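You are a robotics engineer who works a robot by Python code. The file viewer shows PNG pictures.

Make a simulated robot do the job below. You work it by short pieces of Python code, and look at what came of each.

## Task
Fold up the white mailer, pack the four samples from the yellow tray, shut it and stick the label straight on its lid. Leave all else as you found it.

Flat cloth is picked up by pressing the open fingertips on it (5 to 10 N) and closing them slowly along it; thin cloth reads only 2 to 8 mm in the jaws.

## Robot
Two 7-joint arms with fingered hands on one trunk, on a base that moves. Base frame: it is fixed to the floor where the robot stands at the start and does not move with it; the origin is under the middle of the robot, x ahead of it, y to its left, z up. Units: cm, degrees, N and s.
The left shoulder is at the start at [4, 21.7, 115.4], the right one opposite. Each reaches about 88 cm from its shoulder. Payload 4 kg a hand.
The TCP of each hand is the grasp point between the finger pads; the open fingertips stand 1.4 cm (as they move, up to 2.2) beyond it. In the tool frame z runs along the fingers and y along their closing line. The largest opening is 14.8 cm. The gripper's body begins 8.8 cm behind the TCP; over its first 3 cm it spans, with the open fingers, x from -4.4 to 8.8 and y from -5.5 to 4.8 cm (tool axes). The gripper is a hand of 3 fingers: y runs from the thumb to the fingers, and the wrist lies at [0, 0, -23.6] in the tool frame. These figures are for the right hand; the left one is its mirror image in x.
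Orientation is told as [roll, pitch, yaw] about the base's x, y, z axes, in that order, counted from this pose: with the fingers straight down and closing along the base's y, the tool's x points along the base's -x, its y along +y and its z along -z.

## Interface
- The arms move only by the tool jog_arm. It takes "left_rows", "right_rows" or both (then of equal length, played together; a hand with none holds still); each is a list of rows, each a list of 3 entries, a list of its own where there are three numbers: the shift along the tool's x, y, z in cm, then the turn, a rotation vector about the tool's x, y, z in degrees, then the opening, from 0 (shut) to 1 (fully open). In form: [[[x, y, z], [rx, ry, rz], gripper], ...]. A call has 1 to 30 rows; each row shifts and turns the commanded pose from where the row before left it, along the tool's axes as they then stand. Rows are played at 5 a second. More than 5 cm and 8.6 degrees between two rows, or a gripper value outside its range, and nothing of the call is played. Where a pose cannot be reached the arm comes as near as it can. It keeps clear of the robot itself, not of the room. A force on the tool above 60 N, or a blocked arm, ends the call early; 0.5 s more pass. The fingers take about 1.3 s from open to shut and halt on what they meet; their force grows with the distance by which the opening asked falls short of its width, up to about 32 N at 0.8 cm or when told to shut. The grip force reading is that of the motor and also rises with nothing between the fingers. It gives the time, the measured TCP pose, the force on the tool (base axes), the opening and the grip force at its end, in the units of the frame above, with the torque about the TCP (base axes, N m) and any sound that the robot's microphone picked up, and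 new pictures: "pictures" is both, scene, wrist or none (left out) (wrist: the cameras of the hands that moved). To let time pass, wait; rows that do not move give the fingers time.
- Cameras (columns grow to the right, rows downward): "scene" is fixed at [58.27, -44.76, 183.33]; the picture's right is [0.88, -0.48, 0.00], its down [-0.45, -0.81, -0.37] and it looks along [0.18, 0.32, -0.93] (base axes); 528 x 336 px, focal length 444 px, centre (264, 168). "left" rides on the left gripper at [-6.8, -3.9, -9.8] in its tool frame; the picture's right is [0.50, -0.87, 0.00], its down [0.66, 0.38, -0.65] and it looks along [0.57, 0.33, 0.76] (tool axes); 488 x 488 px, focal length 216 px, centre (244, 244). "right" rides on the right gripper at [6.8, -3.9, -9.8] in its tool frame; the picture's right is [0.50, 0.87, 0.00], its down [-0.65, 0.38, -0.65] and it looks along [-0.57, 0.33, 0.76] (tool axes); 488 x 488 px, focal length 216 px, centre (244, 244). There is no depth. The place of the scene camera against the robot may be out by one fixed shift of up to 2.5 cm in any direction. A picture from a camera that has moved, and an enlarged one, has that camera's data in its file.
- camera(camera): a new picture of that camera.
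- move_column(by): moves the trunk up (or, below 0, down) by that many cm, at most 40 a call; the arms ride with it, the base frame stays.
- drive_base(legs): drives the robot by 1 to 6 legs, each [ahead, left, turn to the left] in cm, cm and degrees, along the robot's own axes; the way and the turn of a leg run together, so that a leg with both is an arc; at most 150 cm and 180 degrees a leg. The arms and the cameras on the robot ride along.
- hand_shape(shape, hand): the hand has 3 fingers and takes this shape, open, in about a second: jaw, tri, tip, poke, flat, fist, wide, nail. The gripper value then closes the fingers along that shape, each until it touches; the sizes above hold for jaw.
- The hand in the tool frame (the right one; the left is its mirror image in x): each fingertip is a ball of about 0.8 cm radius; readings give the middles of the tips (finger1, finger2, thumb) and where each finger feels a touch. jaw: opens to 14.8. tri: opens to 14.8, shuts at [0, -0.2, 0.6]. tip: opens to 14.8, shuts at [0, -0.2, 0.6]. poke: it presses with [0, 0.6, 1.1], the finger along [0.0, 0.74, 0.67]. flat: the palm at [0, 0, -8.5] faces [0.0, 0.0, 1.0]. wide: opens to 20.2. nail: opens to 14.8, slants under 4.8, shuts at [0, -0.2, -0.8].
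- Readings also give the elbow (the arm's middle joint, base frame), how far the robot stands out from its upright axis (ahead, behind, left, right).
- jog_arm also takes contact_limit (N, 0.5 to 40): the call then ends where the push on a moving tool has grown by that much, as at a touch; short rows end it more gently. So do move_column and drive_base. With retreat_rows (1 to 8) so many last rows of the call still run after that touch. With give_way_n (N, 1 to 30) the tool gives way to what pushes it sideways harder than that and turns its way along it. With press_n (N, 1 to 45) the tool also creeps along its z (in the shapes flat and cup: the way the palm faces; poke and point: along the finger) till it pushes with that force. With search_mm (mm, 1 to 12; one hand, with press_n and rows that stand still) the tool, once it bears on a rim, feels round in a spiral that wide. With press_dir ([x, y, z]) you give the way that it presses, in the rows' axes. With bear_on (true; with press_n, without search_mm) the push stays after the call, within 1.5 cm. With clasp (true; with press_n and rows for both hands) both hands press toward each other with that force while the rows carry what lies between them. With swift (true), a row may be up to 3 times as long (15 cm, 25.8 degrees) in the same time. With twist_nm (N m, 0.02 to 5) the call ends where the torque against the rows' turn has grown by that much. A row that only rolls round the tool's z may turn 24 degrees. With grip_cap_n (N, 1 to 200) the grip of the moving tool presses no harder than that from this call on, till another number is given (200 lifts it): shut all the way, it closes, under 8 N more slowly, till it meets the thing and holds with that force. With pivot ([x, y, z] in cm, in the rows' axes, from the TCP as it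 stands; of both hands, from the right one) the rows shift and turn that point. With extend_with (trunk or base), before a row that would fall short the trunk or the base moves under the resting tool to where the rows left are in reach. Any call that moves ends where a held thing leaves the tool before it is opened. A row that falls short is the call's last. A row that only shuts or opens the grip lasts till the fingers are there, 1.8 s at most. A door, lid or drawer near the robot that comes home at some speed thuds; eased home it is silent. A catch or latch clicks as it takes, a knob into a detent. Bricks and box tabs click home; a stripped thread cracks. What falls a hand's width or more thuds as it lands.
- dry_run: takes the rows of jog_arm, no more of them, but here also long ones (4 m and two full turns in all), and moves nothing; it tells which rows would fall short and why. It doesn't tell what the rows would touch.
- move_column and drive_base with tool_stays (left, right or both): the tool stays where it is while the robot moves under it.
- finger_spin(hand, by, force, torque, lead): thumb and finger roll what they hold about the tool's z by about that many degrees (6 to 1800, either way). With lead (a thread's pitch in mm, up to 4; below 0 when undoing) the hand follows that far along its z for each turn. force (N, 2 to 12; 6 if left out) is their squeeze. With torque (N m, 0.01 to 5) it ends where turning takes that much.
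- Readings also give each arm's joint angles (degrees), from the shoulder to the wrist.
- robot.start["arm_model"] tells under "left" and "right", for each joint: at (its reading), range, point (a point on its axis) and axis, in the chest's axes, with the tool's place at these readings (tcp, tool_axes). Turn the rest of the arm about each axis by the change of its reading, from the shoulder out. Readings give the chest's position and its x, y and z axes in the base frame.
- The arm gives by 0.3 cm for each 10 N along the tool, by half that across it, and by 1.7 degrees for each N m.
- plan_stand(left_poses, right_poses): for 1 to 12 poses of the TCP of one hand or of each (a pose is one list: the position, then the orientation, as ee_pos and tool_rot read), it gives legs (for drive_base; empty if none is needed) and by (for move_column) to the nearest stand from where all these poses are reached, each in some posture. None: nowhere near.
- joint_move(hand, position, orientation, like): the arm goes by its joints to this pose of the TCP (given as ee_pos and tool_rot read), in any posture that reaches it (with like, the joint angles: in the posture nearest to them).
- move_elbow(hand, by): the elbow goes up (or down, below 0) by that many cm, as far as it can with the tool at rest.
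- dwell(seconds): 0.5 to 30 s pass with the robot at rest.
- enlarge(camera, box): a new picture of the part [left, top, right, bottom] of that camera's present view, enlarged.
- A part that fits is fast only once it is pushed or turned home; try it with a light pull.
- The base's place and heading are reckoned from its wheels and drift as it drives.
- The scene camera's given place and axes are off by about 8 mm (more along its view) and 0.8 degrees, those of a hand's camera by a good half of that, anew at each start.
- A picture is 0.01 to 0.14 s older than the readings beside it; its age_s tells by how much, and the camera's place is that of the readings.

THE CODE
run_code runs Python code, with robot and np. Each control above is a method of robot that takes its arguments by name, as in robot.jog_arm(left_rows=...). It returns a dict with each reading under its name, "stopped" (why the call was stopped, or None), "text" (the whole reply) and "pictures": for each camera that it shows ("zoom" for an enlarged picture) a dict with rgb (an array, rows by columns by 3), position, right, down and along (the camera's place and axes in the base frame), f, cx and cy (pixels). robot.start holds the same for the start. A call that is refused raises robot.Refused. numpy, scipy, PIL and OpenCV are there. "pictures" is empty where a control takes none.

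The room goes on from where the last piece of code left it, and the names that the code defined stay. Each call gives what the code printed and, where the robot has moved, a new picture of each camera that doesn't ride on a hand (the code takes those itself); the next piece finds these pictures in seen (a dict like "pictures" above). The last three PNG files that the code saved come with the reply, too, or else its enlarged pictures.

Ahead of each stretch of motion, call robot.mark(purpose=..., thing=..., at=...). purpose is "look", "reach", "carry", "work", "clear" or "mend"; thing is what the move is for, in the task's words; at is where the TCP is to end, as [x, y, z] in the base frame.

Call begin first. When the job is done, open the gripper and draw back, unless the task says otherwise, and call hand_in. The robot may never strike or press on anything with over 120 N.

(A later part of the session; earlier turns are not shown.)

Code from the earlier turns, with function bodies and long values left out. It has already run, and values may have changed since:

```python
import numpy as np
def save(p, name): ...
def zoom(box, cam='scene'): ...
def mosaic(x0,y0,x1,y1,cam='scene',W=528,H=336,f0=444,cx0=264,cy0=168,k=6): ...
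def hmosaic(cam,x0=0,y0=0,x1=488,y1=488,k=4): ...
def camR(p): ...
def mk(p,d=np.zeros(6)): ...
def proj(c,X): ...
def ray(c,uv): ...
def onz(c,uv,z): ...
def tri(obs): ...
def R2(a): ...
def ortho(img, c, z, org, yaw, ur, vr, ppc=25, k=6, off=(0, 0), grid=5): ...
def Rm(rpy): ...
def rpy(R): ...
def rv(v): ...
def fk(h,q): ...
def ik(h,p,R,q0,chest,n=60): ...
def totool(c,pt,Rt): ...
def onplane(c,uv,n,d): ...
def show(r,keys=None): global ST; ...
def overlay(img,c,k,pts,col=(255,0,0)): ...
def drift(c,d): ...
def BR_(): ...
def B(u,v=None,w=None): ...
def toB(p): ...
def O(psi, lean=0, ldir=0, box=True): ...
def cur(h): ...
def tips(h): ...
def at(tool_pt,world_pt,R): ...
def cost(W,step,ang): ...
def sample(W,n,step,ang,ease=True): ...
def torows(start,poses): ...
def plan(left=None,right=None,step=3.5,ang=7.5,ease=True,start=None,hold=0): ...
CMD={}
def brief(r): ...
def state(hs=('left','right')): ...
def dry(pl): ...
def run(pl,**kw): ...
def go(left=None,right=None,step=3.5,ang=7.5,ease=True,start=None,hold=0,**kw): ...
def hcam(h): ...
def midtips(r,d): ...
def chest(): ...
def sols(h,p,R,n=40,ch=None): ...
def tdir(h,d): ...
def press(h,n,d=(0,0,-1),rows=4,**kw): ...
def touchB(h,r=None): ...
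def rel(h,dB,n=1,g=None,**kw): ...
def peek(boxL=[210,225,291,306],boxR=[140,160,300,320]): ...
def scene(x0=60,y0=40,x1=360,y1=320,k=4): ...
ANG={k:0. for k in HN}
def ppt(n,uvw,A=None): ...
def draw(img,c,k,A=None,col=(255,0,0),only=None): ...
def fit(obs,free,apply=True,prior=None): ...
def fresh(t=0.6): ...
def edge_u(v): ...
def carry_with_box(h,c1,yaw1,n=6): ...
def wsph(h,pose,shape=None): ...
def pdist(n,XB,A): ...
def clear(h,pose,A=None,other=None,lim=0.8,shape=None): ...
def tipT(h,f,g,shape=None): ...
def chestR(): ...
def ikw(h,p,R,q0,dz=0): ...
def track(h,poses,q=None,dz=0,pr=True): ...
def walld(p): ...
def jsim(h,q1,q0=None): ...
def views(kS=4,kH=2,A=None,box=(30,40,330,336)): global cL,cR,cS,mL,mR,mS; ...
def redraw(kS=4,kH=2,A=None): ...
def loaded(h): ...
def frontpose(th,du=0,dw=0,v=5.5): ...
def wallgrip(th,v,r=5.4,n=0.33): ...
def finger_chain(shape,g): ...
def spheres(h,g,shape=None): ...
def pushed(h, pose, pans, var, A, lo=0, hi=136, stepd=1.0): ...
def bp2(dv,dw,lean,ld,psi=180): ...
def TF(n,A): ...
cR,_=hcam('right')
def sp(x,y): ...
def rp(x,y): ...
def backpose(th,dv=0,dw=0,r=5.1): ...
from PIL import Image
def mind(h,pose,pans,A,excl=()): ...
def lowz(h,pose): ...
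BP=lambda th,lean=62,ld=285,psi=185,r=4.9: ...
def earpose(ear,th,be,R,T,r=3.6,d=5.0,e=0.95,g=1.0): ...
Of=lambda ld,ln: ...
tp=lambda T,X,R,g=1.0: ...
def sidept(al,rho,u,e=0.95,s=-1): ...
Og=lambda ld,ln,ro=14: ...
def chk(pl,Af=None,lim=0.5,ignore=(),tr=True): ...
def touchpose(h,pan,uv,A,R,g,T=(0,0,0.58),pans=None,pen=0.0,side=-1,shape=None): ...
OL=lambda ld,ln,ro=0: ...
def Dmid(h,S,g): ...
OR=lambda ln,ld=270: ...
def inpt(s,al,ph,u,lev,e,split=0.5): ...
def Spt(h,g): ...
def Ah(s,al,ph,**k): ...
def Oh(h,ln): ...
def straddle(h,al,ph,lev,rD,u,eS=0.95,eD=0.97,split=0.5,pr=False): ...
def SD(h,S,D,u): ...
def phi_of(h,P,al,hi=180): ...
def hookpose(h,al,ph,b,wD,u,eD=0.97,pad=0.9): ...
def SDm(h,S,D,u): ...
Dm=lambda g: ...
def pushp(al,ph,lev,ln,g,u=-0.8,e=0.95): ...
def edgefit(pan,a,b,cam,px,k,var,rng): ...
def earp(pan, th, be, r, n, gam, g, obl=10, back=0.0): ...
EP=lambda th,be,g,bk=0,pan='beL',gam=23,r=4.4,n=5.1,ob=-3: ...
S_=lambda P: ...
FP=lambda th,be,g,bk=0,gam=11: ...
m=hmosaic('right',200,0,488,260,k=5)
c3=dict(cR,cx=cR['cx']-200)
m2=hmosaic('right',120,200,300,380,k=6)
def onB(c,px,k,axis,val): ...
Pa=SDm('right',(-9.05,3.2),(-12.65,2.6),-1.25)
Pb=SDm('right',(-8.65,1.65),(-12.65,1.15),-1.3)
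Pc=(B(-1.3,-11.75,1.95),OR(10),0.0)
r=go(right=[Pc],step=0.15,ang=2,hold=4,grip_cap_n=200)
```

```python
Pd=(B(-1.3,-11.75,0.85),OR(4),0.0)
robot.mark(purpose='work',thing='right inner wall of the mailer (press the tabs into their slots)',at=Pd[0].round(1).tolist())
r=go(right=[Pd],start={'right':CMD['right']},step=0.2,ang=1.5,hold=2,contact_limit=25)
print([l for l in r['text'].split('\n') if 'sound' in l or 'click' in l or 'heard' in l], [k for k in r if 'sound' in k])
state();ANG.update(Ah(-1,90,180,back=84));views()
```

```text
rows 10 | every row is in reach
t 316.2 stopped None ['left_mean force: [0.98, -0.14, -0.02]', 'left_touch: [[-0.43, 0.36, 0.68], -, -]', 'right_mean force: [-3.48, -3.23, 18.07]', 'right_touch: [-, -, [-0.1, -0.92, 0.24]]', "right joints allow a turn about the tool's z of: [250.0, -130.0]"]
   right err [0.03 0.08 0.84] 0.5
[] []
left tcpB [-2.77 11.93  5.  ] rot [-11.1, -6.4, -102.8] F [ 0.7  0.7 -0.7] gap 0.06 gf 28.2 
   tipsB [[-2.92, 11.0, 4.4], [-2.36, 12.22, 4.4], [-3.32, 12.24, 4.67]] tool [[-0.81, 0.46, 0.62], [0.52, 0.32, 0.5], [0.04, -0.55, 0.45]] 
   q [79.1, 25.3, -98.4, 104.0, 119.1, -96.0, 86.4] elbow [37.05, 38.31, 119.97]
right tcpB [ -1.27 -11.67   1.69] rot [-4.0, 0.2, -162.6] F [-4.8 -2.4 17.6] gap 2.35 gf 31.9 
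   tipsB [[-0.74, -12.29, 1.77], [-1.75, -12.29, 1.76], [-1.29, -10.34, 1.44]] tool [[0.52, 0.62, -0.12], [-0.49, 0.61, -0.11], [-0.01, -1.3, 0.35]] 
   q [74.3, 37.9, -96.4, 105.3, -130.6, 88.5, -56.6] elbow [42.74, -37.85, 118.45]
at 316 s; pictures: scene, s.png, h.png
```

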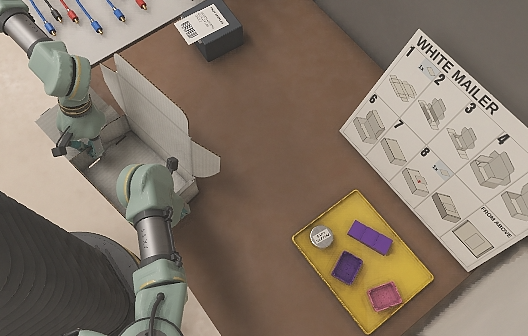

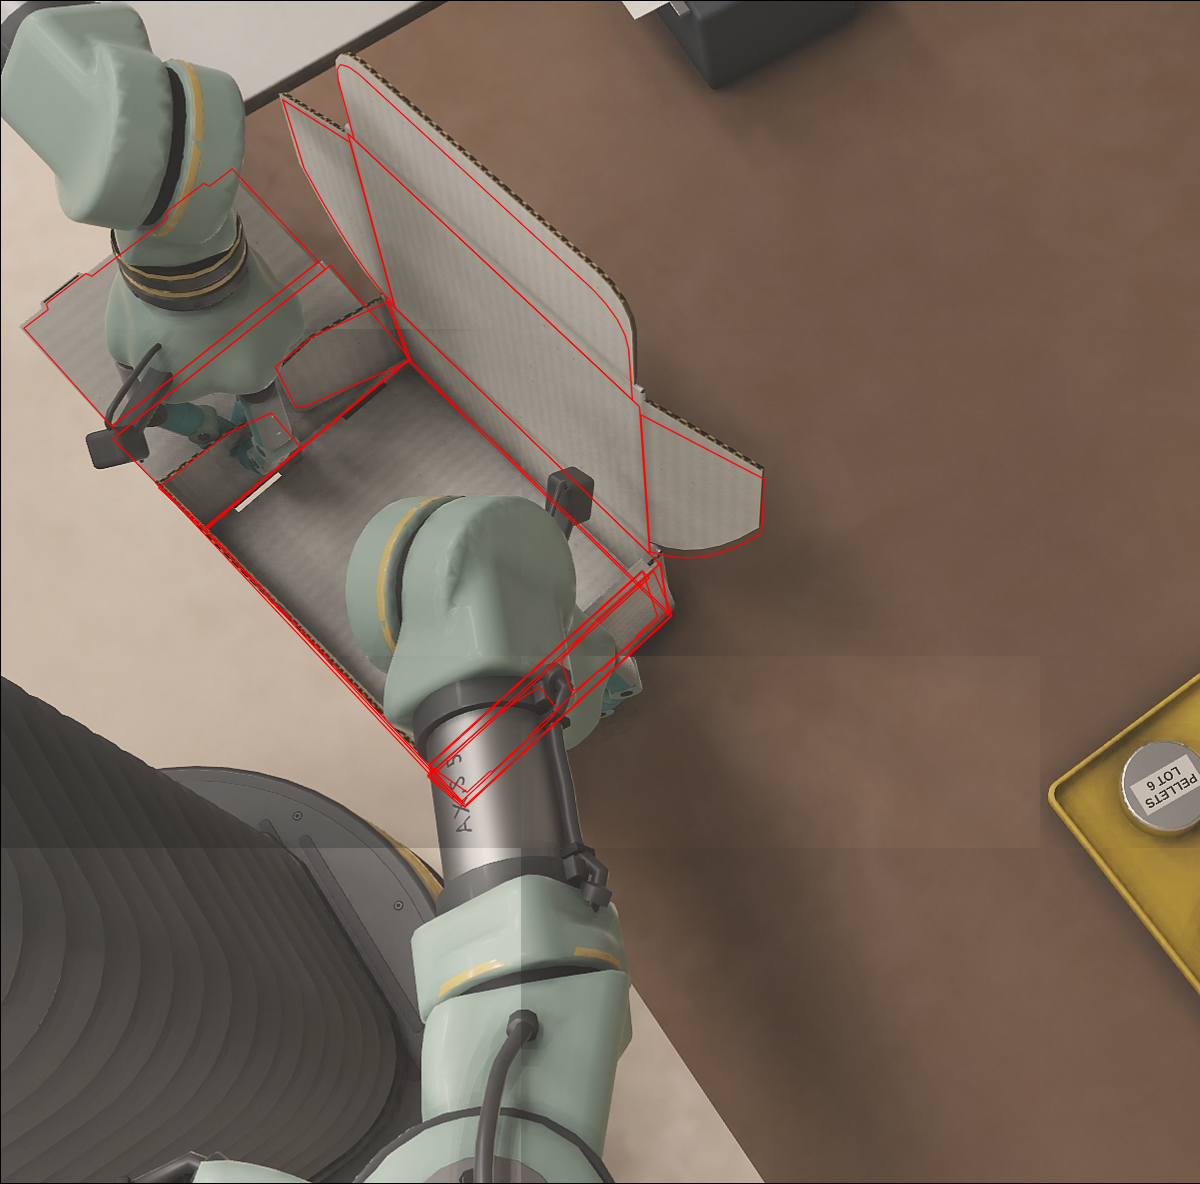

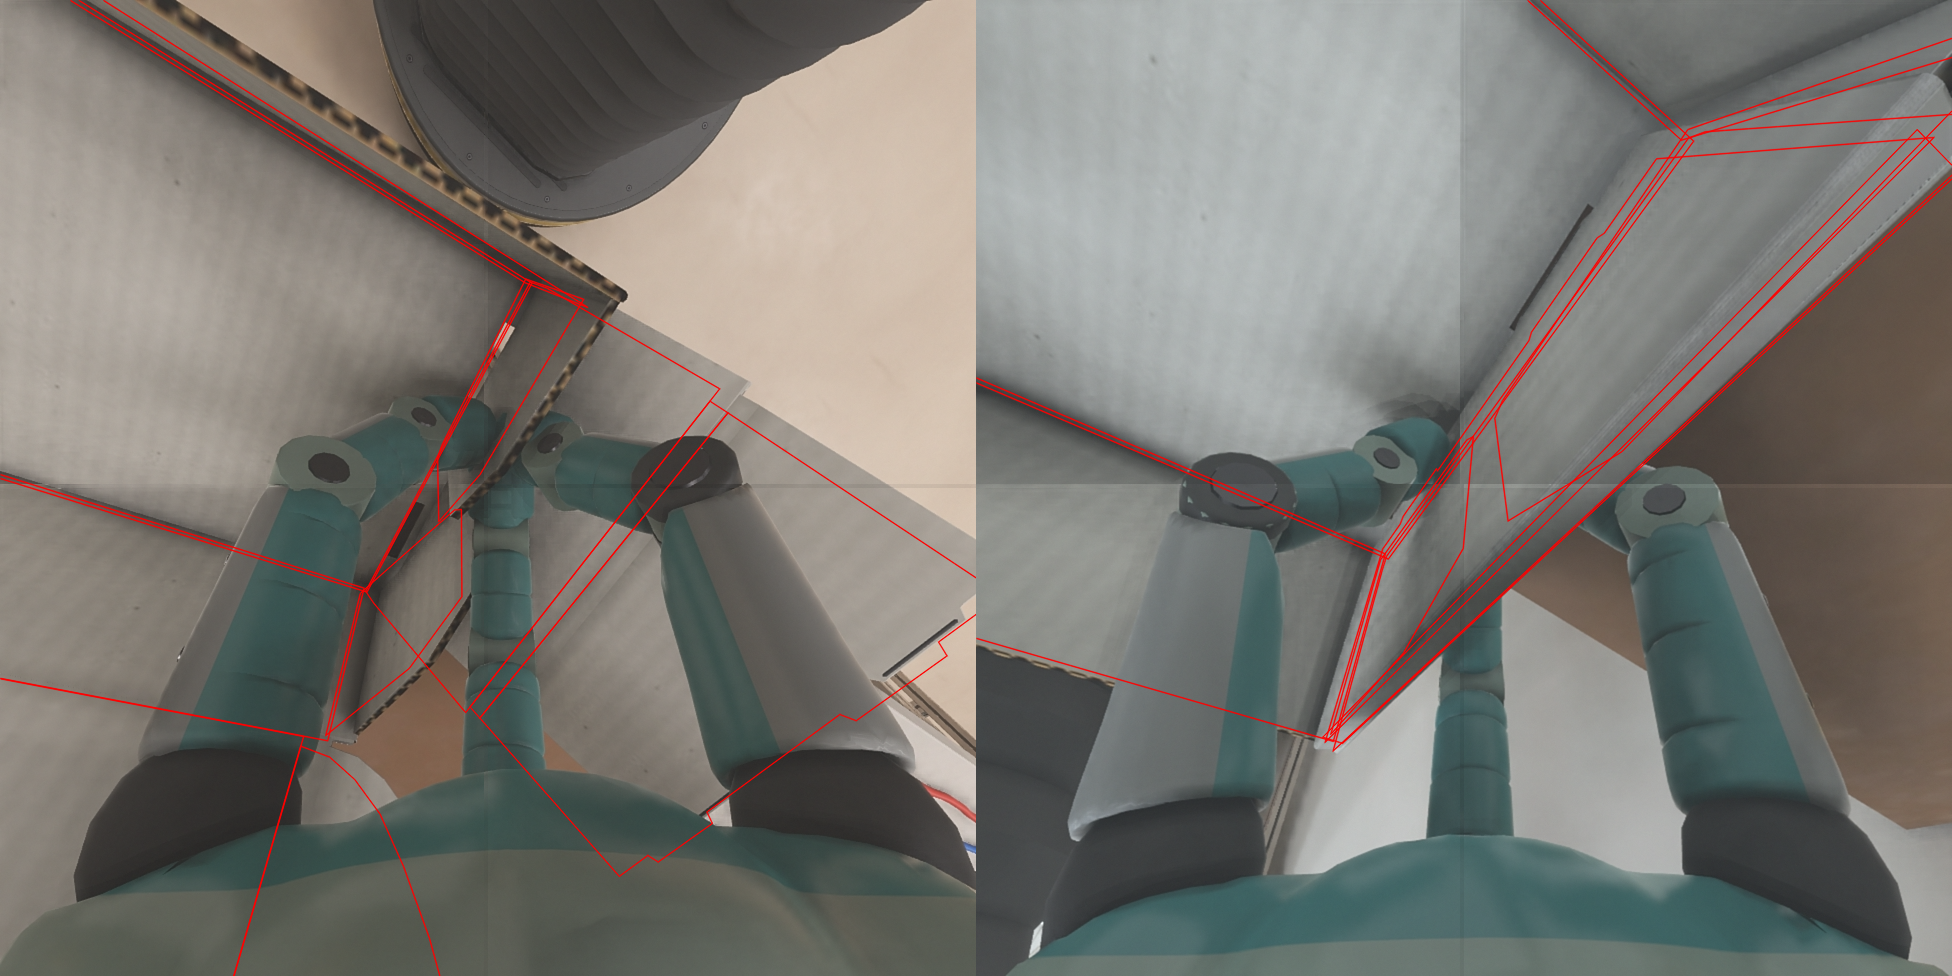

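```python
m=hmosaic('right',240,40,400,200,k=8);Image.fromarray(m).save('a.png')
c2,m2=scene(140,125,185,170,k=20);Image.fromarray(m2).save('b.png')
print(r['text'])
```

```text
t: 316.2
left_ee_pos: [43.19, 11.7, 91.34]
left_tool_rot: [-11.1, -6.4, -102.8]
left_ft_force: [0.5, 0.9, -0.7]
left_mean force: [0.98, -0.14, -0.02]
left_torque: [-0.02, -0.02, -0.03]
left_finger_gap: 0.06
left_grasp_force: 28.2
left_shape: jaw
left_fingertips: [[-0.81, 0.46, 0.62], [0.52, 0.32, 0.5], [0.04, -0.55, 0.45]]
left_touch: [[-0.43, 0.36, 0.68], -, -]
left_joint angles: [79.1, 25.3, -98.4, 104.0, 119.1, -96.0, 86.4]
left_elbow: [37.05, 38.31, 119.97]
right_ee_pos: [51.49, -10.44, 88.03]
right_tool_rot: [-4.0, 0.2, -162.6]
right_ft_force: [-3.9, -3.7, 17.6]
right_mean force: [-3.48, -3.23, 18.07]
right_torque: [-0.02, 0.0, 0.02]
right_finger_gap: 2.35
right_grasp_force: 31.9
right_shape: jaw
right_fingertips: [[0.52, 0.62, -0.12], [-0.49, 0.61, -0.11], [-0.01, -1.3, 0.35]]
right_touch: [-, -, [-0.1, -0.92, 0.24]]
right_joint angles: [74.3, 37.9, -96.4, 105.3, -130.6, 88.5, -56.6]
right_elbow: [42.74, -37.85, 118.45]
right joints allow a turn about the tool's z of: [250.0, -130.0]
trunk travel left (down, up): [-43.9, 6.6]
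robot x, y, heading: [4.49, -0.78, 7.6]
stands out: [54.3, 27.6, 40.8, 48.5]
chest position: [4.69, -0.72, 126.78]
chest axes: [[0.9917, 0.1287, -0.0025], [-0.1287, 0.9917, 0.0002], [0.0025, 0.0001, 1.0]]
at 316 s; pictures: a.png, b.png
```

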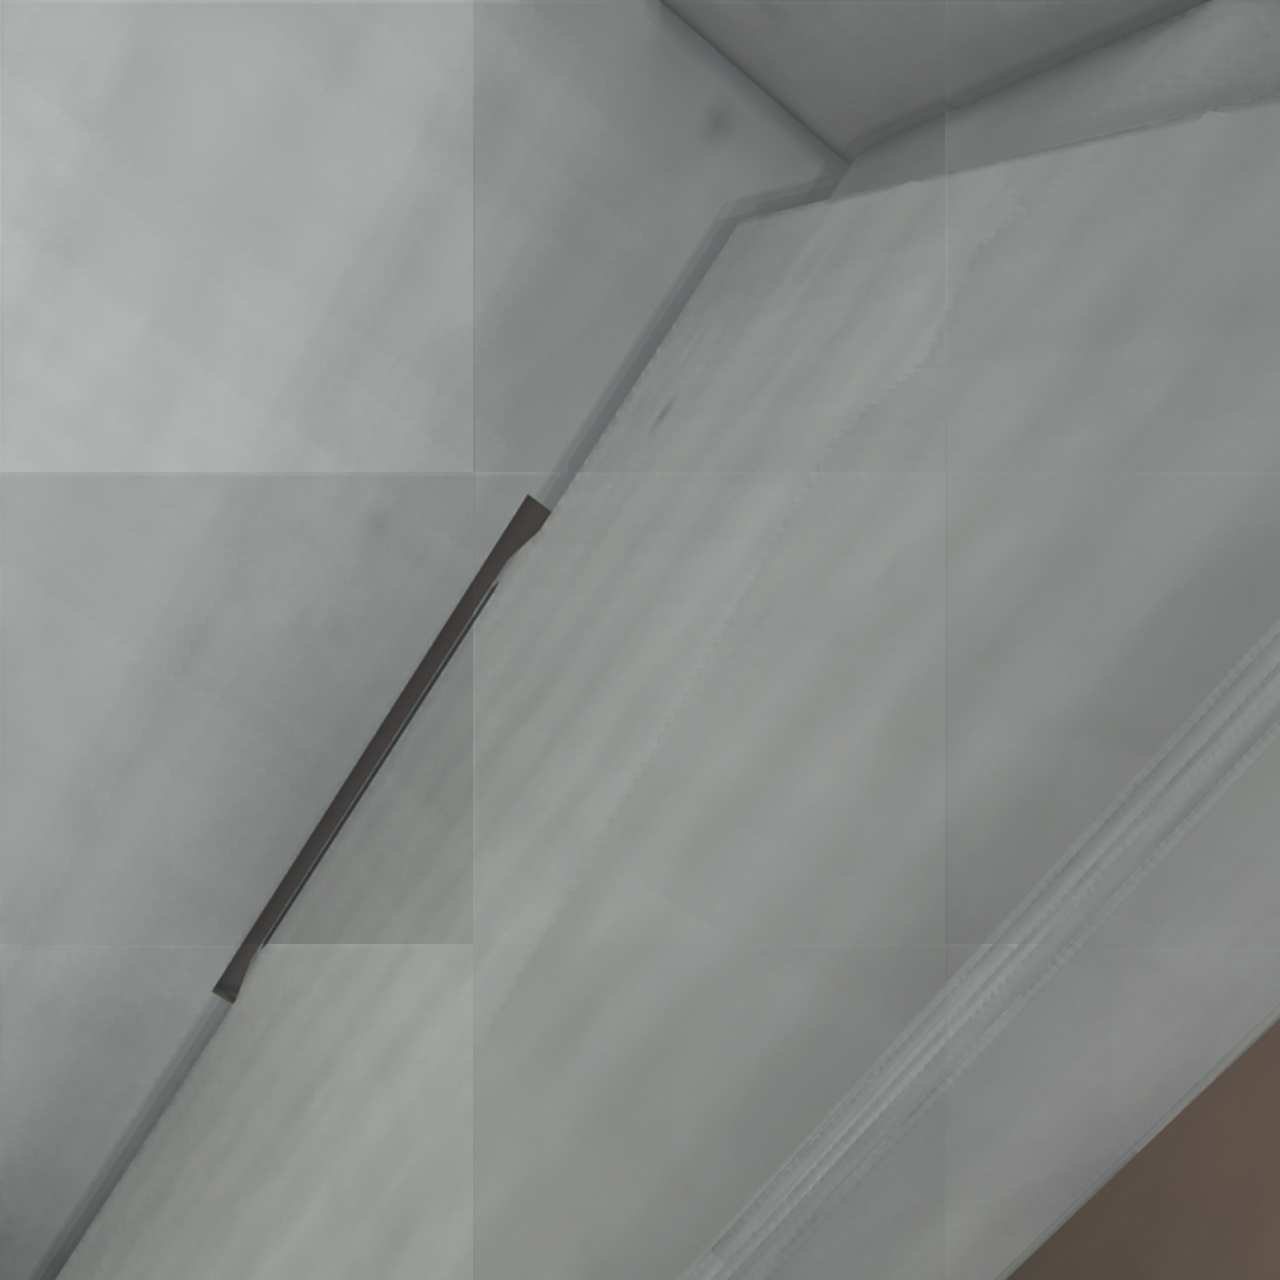

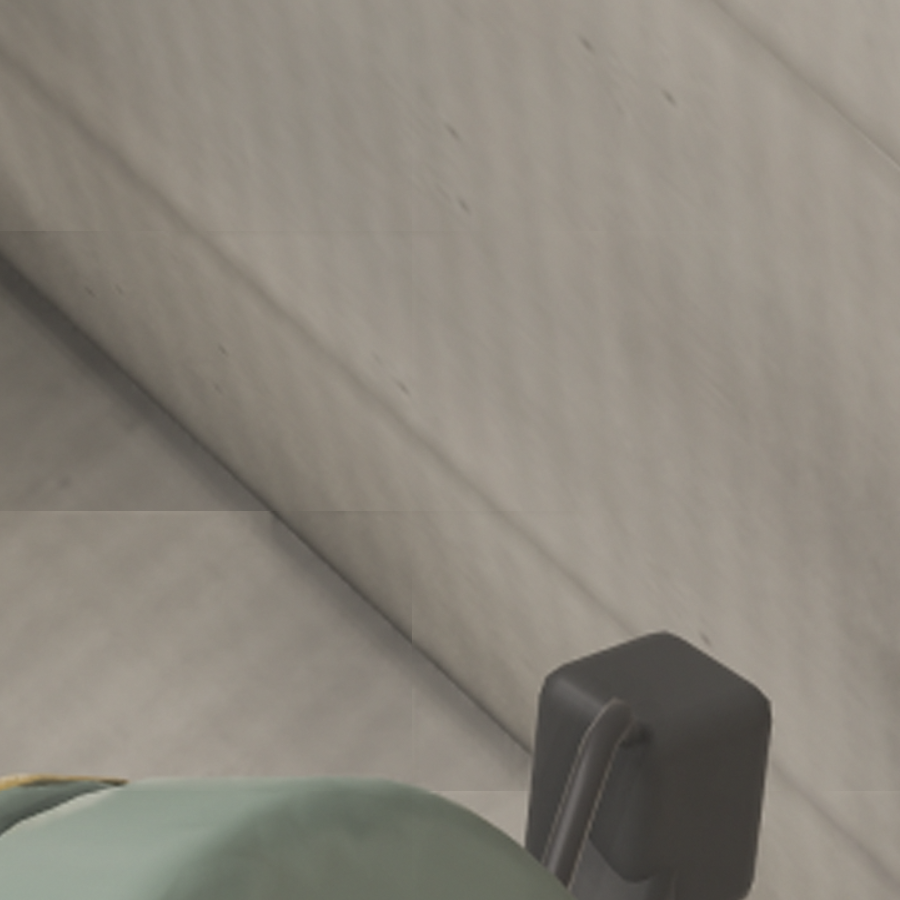

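```python
Pe=(B(-1.45,-11.85,0.2),OR(-3),0.0)
print(clear('right',(B(-1.45,-11.75,1.4),OR(-3),0.08),Ah(-1,90,180,back=84),cur('left'),lim=0.6))
r=go(right=[Pe],start={'right':CMD['right']},step=0.15,ang=1.5,hold=2,contact_limit=22)
print(list(r.keys()))
state(('right',));m=hmosaic('right',200,20,420,240,k=6);Image.fromarray(m).save('a.png')
```

```text
th2~base -0.1i, f22~feR -0.1o, f12~beR 0.3o, f22~outR -0.3o, th2~inR -0.4o, th2~table 0.1
rows 9 | every row is in reach
t 318.2 stopped None ['left_mean force: [0.79, -0.16, -0.15]', 'left_touch: [[-0.47, 0.31, 0.62], -, -]', 'right_mean force: [-3.1, -0.38, 28.43]', 'right_touch: [-, -, [-0.08, -0.81, 0.24]]', "right joints allow a turn about the tool's z of: [250.0, -140.0]"]
   right err [0.16 0.29 1.35] 0.7
['stopped', 'text', 't', 'left_ee_pos', 'left_tool_rot', 'left_ft_force', 'left_mean force', 'left_torque', 'left_finger_gap', 'left_grasp_force', 'left_shape', 'left_fingertips', 'left_touch', 'left_joint angles', 'left_elbow', 'right_ee_pos', 'right_tool_rot', 'right_ft_force', 'right_mean force', 'right_torque', 'right_finger_gap', 'right_grasp_force', 'right_shape', 'right_fingertips', 'right_touch', 'right_joint angles', 'right_elbow', "right joints allow a turn about the tool's z of", 'trunk travel left (down, up)', 'robot x, y, heading', 'stands out', 'chest position', 'chest axes', 'pictures']
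right tcpB [ -1.29 -11.56   1.55] rot [2.6, 0.6, -162.9] F [-3.5  0.9 28.8] gap 2.45 gf 31.9 
   tipsB [[-0.77, -12.17, 1.71], [-1.78, -12.16, 1.69], [-1.26, -10.27, 1.32]] tool [[0.52, 0.62, -0.12], [-0.49, 0.61, -0.11], [0.03, -1.3, 0.18]] 
   q [76.6, 34.2, -100.4, 105.7, -135.6, 93.4, -52.8] elbow [44.11, -35.52, 119.25]
at 318 s; pictures: scene, a.png
```

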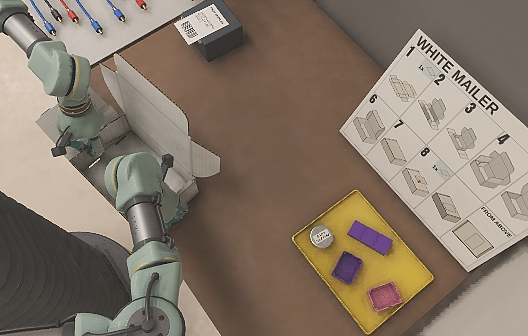

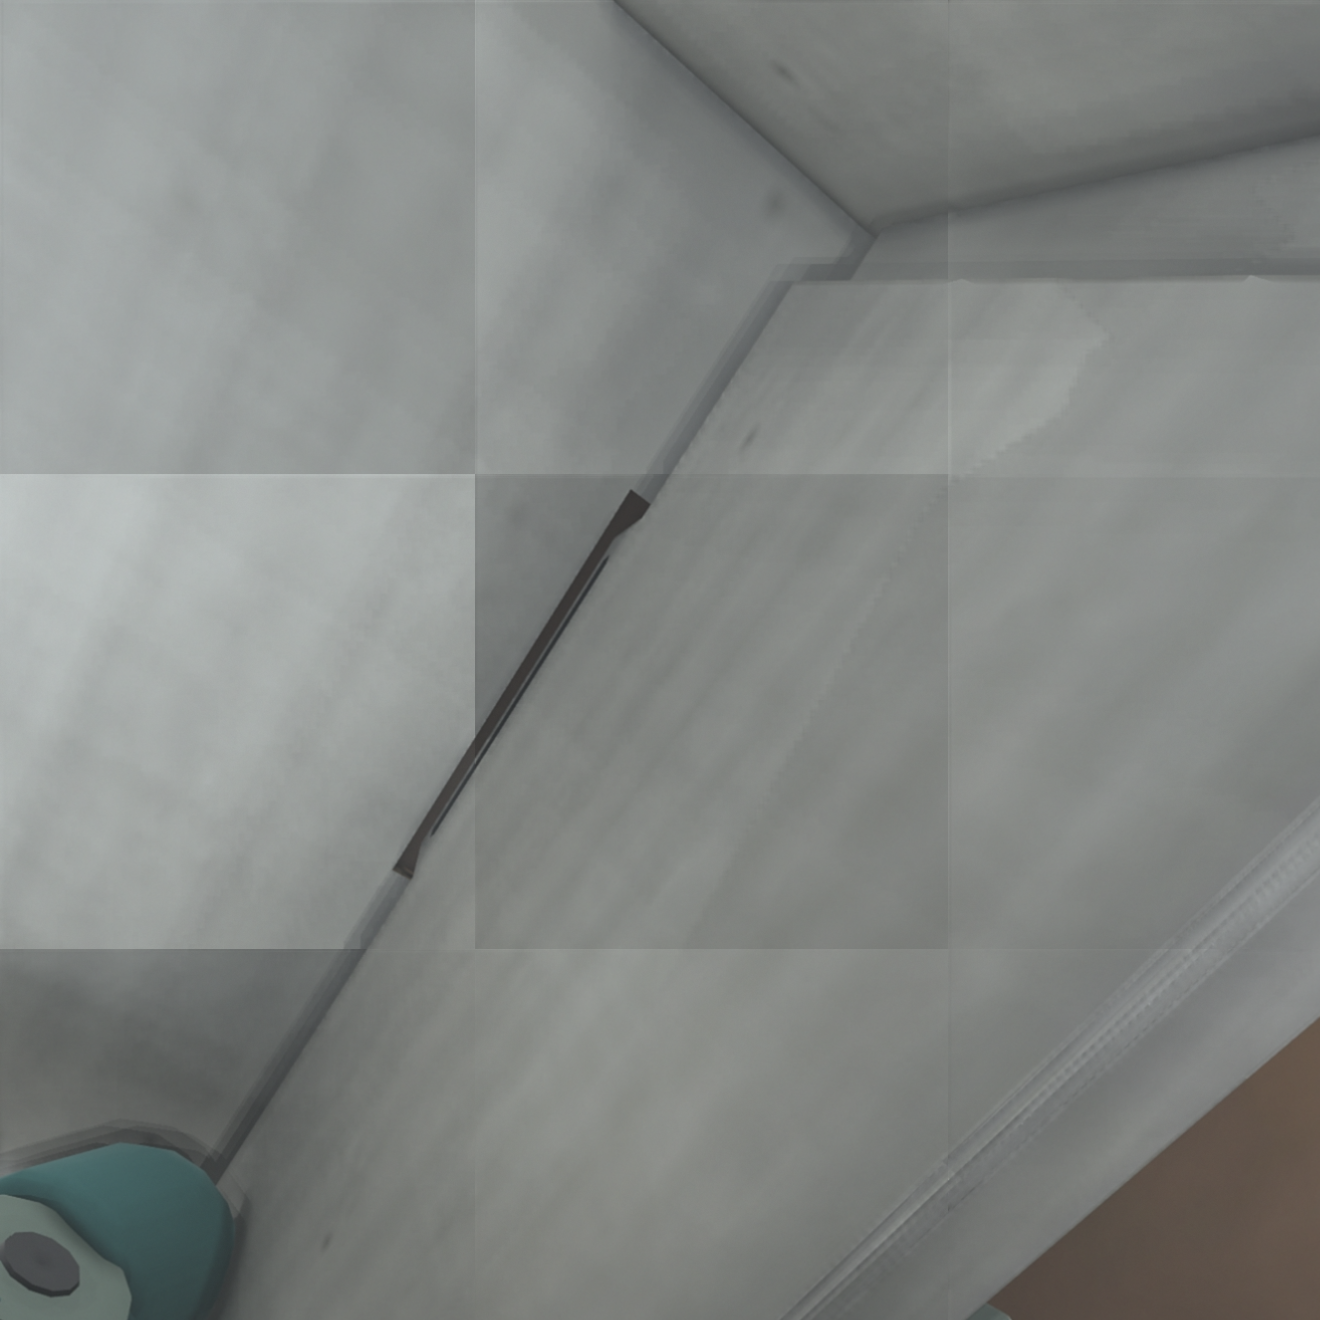

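```python
Pf=(B(-1.3,-11.62,1.5),OR(2),0.16)
robot.mark(purpose='work',thing='right inner wall of the mailer (press its top down)',at=[51.4,-10.0,94.5])
r=go(right=[Pf],start={'right':(CMD['right'][0],CMD['right'][1],0.06)},step=0.5,ang=3,hold=2)
state(('right',));m=hmosaic('right',200,20,420,240,k=6);Image.fromarray(m).save('a.png');views()
```

```text
rows 7 | every row is in reach
t 320.1 stopped None ['left_mean force: [-0.35, 0.75, 0.31]', 'left_touch: [[-0.36, 0.26, 0.6], -, -]', 'right_mean force: [-0.31, -1.05, 2.66]', 'right_touch: [-, -, [0.04, -0.84, 0.16]]', "right joints allow a turn about the tool's z of: [250.0, -130.0]"]
   right err [0.07 0.09 0.09] 0.4
right tcpB [ -1.23 -11.53   1.59] rot [-2.0, 0.2, -162.8] F [-0.9 -0.5  2.6] gap 2.49 gf 0.1 
   tipsB [[-0.53, -12.27, 1.46], [-1.96, -12.4, 1.43], [-1.21, -10.11, 1.4]] tool [[0.69, 0.75, 0.11], [-0.74, 0.87, 0.13], [0.02, -1.41, 0.24]] 
   q [75.2, 36.7, -97.8, 105.8, -132.4, 90.1, -54.9] elbow [43.52, -37.06, 118.57]
at 320 s; pictures: scene, a.png, s.png, h.png
```

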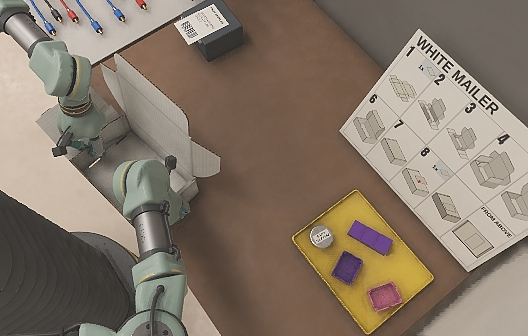

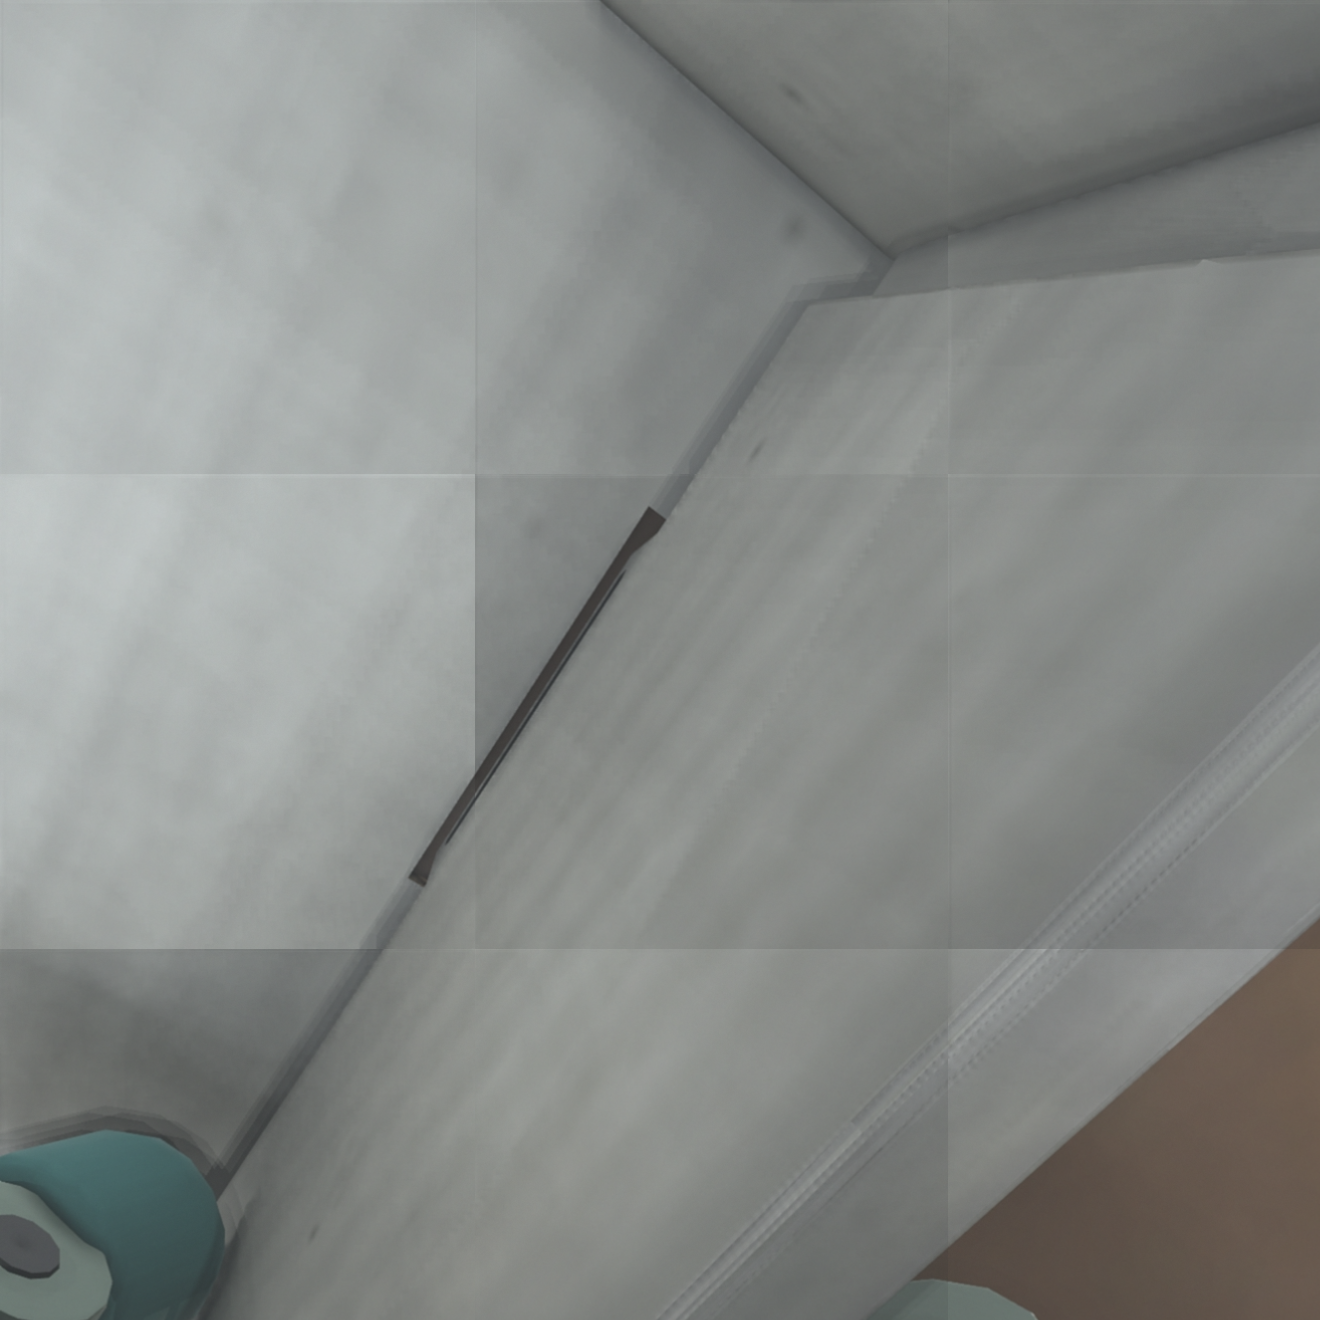

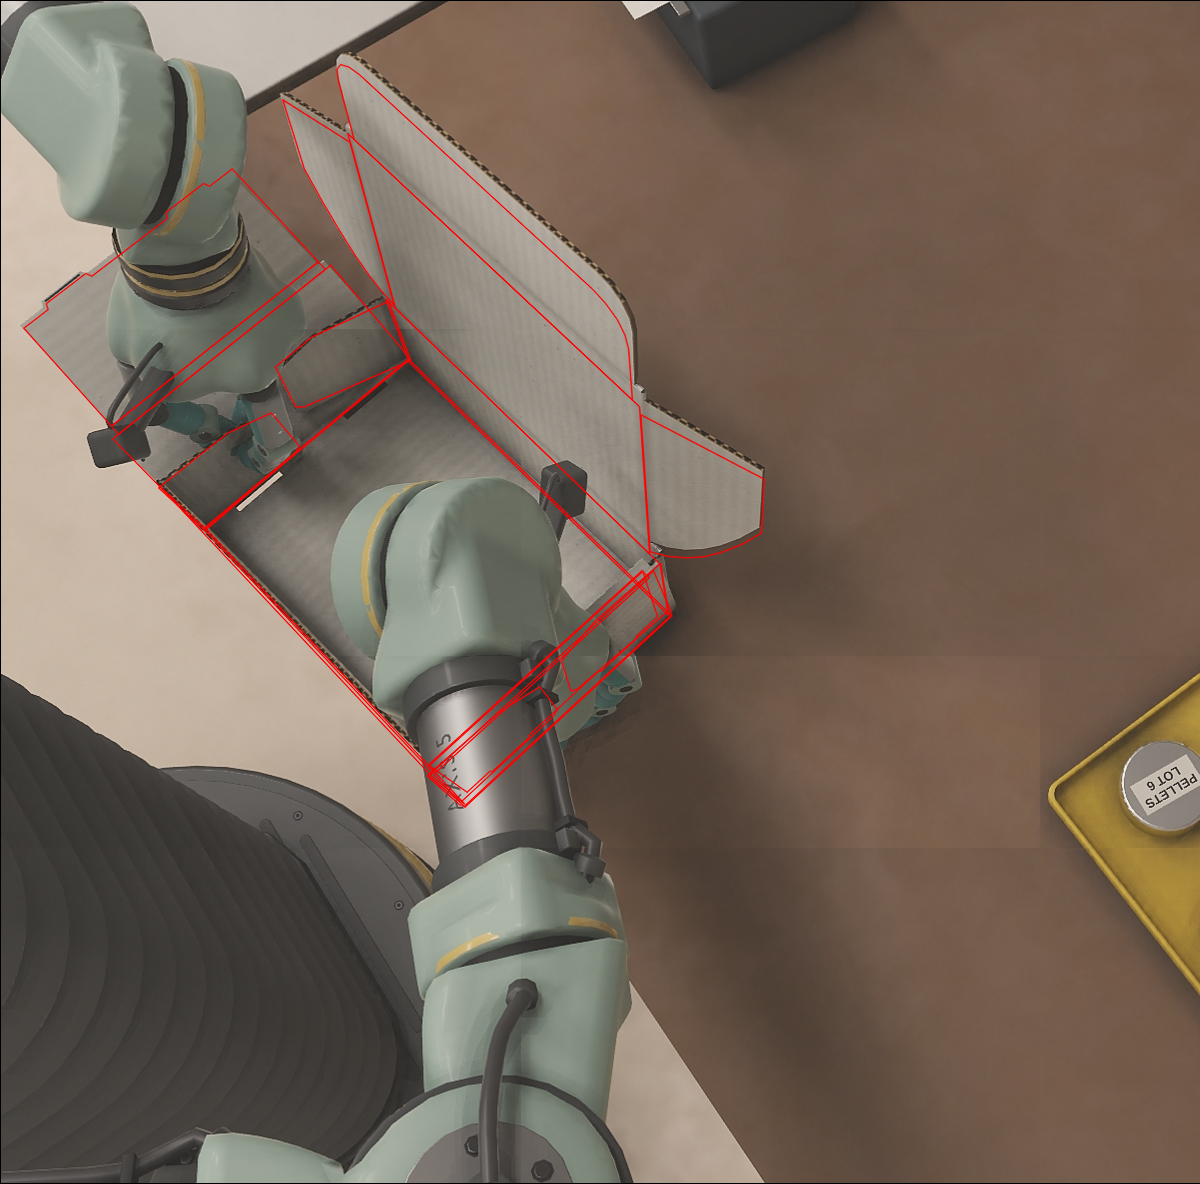

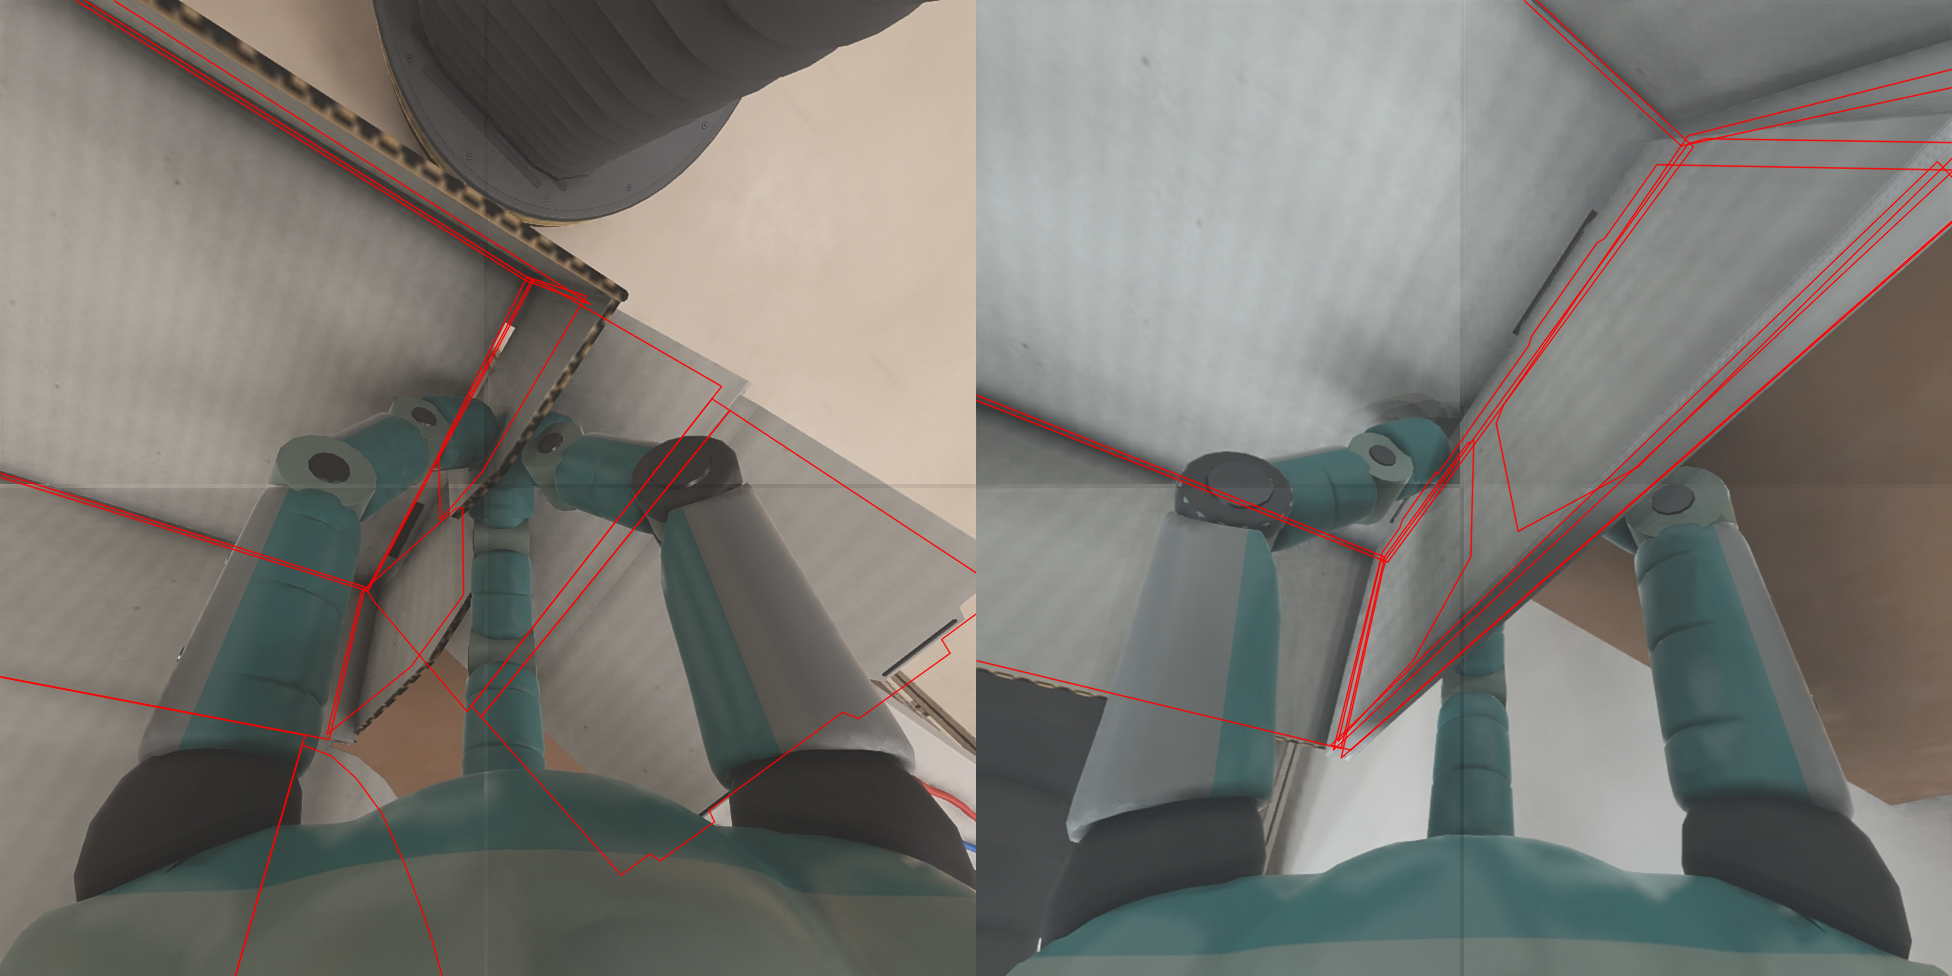

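```python
Pg=(B(-1.3,-11.55,2.0),OR(3),0.25)
r=go(right=[Pg],step=0.5,ang=3,hold=1)
state(('right',));m=hmosaic('right',200,20,420,240,k=6);Image.fromarray(m).save('a.png')
```

```text
rows 4 | every row is in reach
t 321.8 stopped None ['left_touch: [[-0.39, 0.29, 0.58], -, -]', "right joints allow a turn about the tool's z of: [250.0, -130.0]"]
   right err [ 0.01 -0.07 -0.12] 0.1
right tcpB [ -1.29 -11.62   1.88] rot [-2.9, -0.1, -163.1] F [-0.9  0.3 -0.4] gap 3.7 gf 0.1 
   tipsB [[0.92, -12.91, 1.35], [-3.59, -12.82, 1.25], [-1.28, -8.96, 1.47]] tool [[2.21, 1.32, 0.46], [-2.3, 1.23, 0.58], [0.01, -2.63, 0.55]] 
   q [75.0, 37.4, -97.1, 106.1, -131.4, 89.8, -55.1] elbow [43.05, -37.73, 118.53]
at 322 s; pictures: scene, a.png
```

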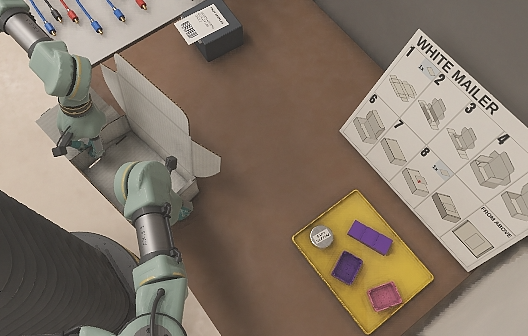

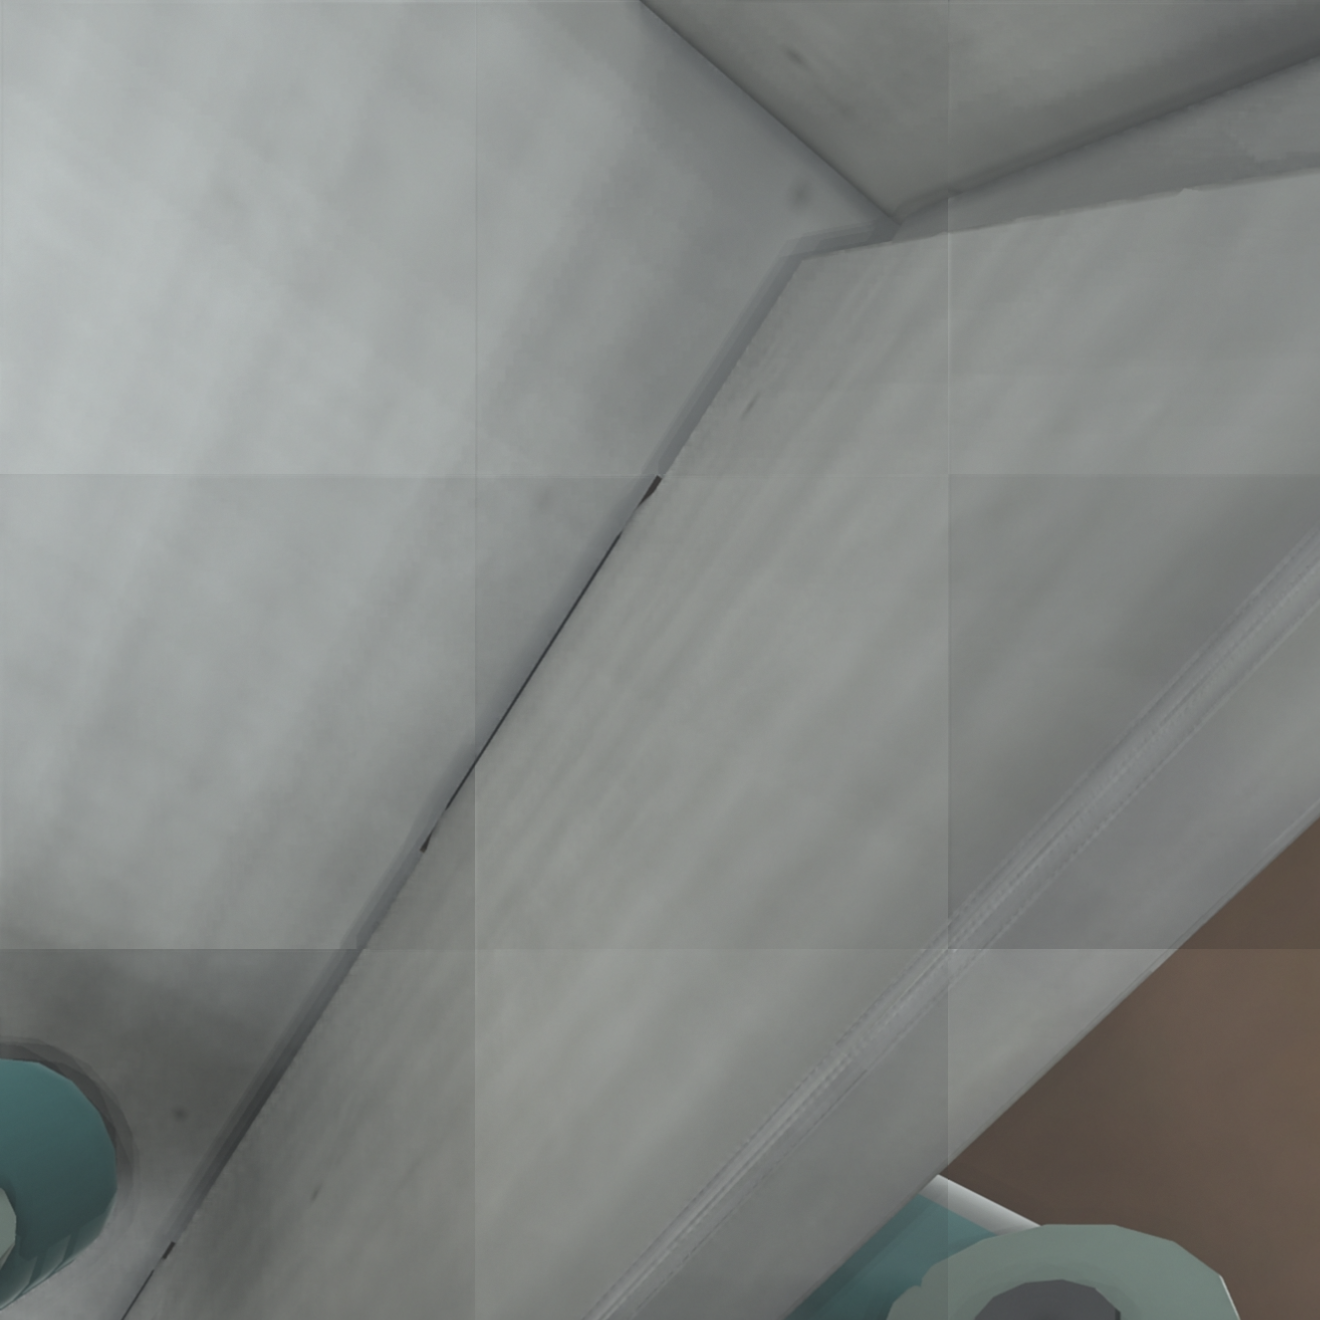

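```python
cR,_=hcam('right');c3=dict(cR,cx=cR['cx']-200,cy=cR['cy']-20)
for nm,px,ax,val in [('slot',(658,478),2,0),('slot',(423,850),2,0),('slot f',(172,1244),2,0),('corner',(897,220),2,0),('hinge',(640,0),2,0),('strip in',(1320,548),2,7.25),('strip in',(610,1305),2,7.25),('strip out',(1320,815),2,7.1),('strip out',(800,1310),2,7.1)]:
    print(nm,onB(c3,px,6,ax,val).round(2))
c2,m2=scene(150,160,215,215,k=16);Image.fromarray(draw(m2,c2,16)).save('b.png')
```

```text
slot [  5.65 -10.65   0.  ]
slot [  2.49 -10.71   0.  ]
slot f [ -2.45 -10.78   0.  ]
corner [  7.58 -11.06   0.  ]
hinge [ 7.52 -8.88  0.  ]
strip in [  6.32 -10.77   7.25]
strip in [  3.11 -10.82   7.25]
strip out [  5.88 -11.57   7.1 ]
strip out [  3.45 -11.64   7.1 ]
at 322 s; pictures: b.png
```

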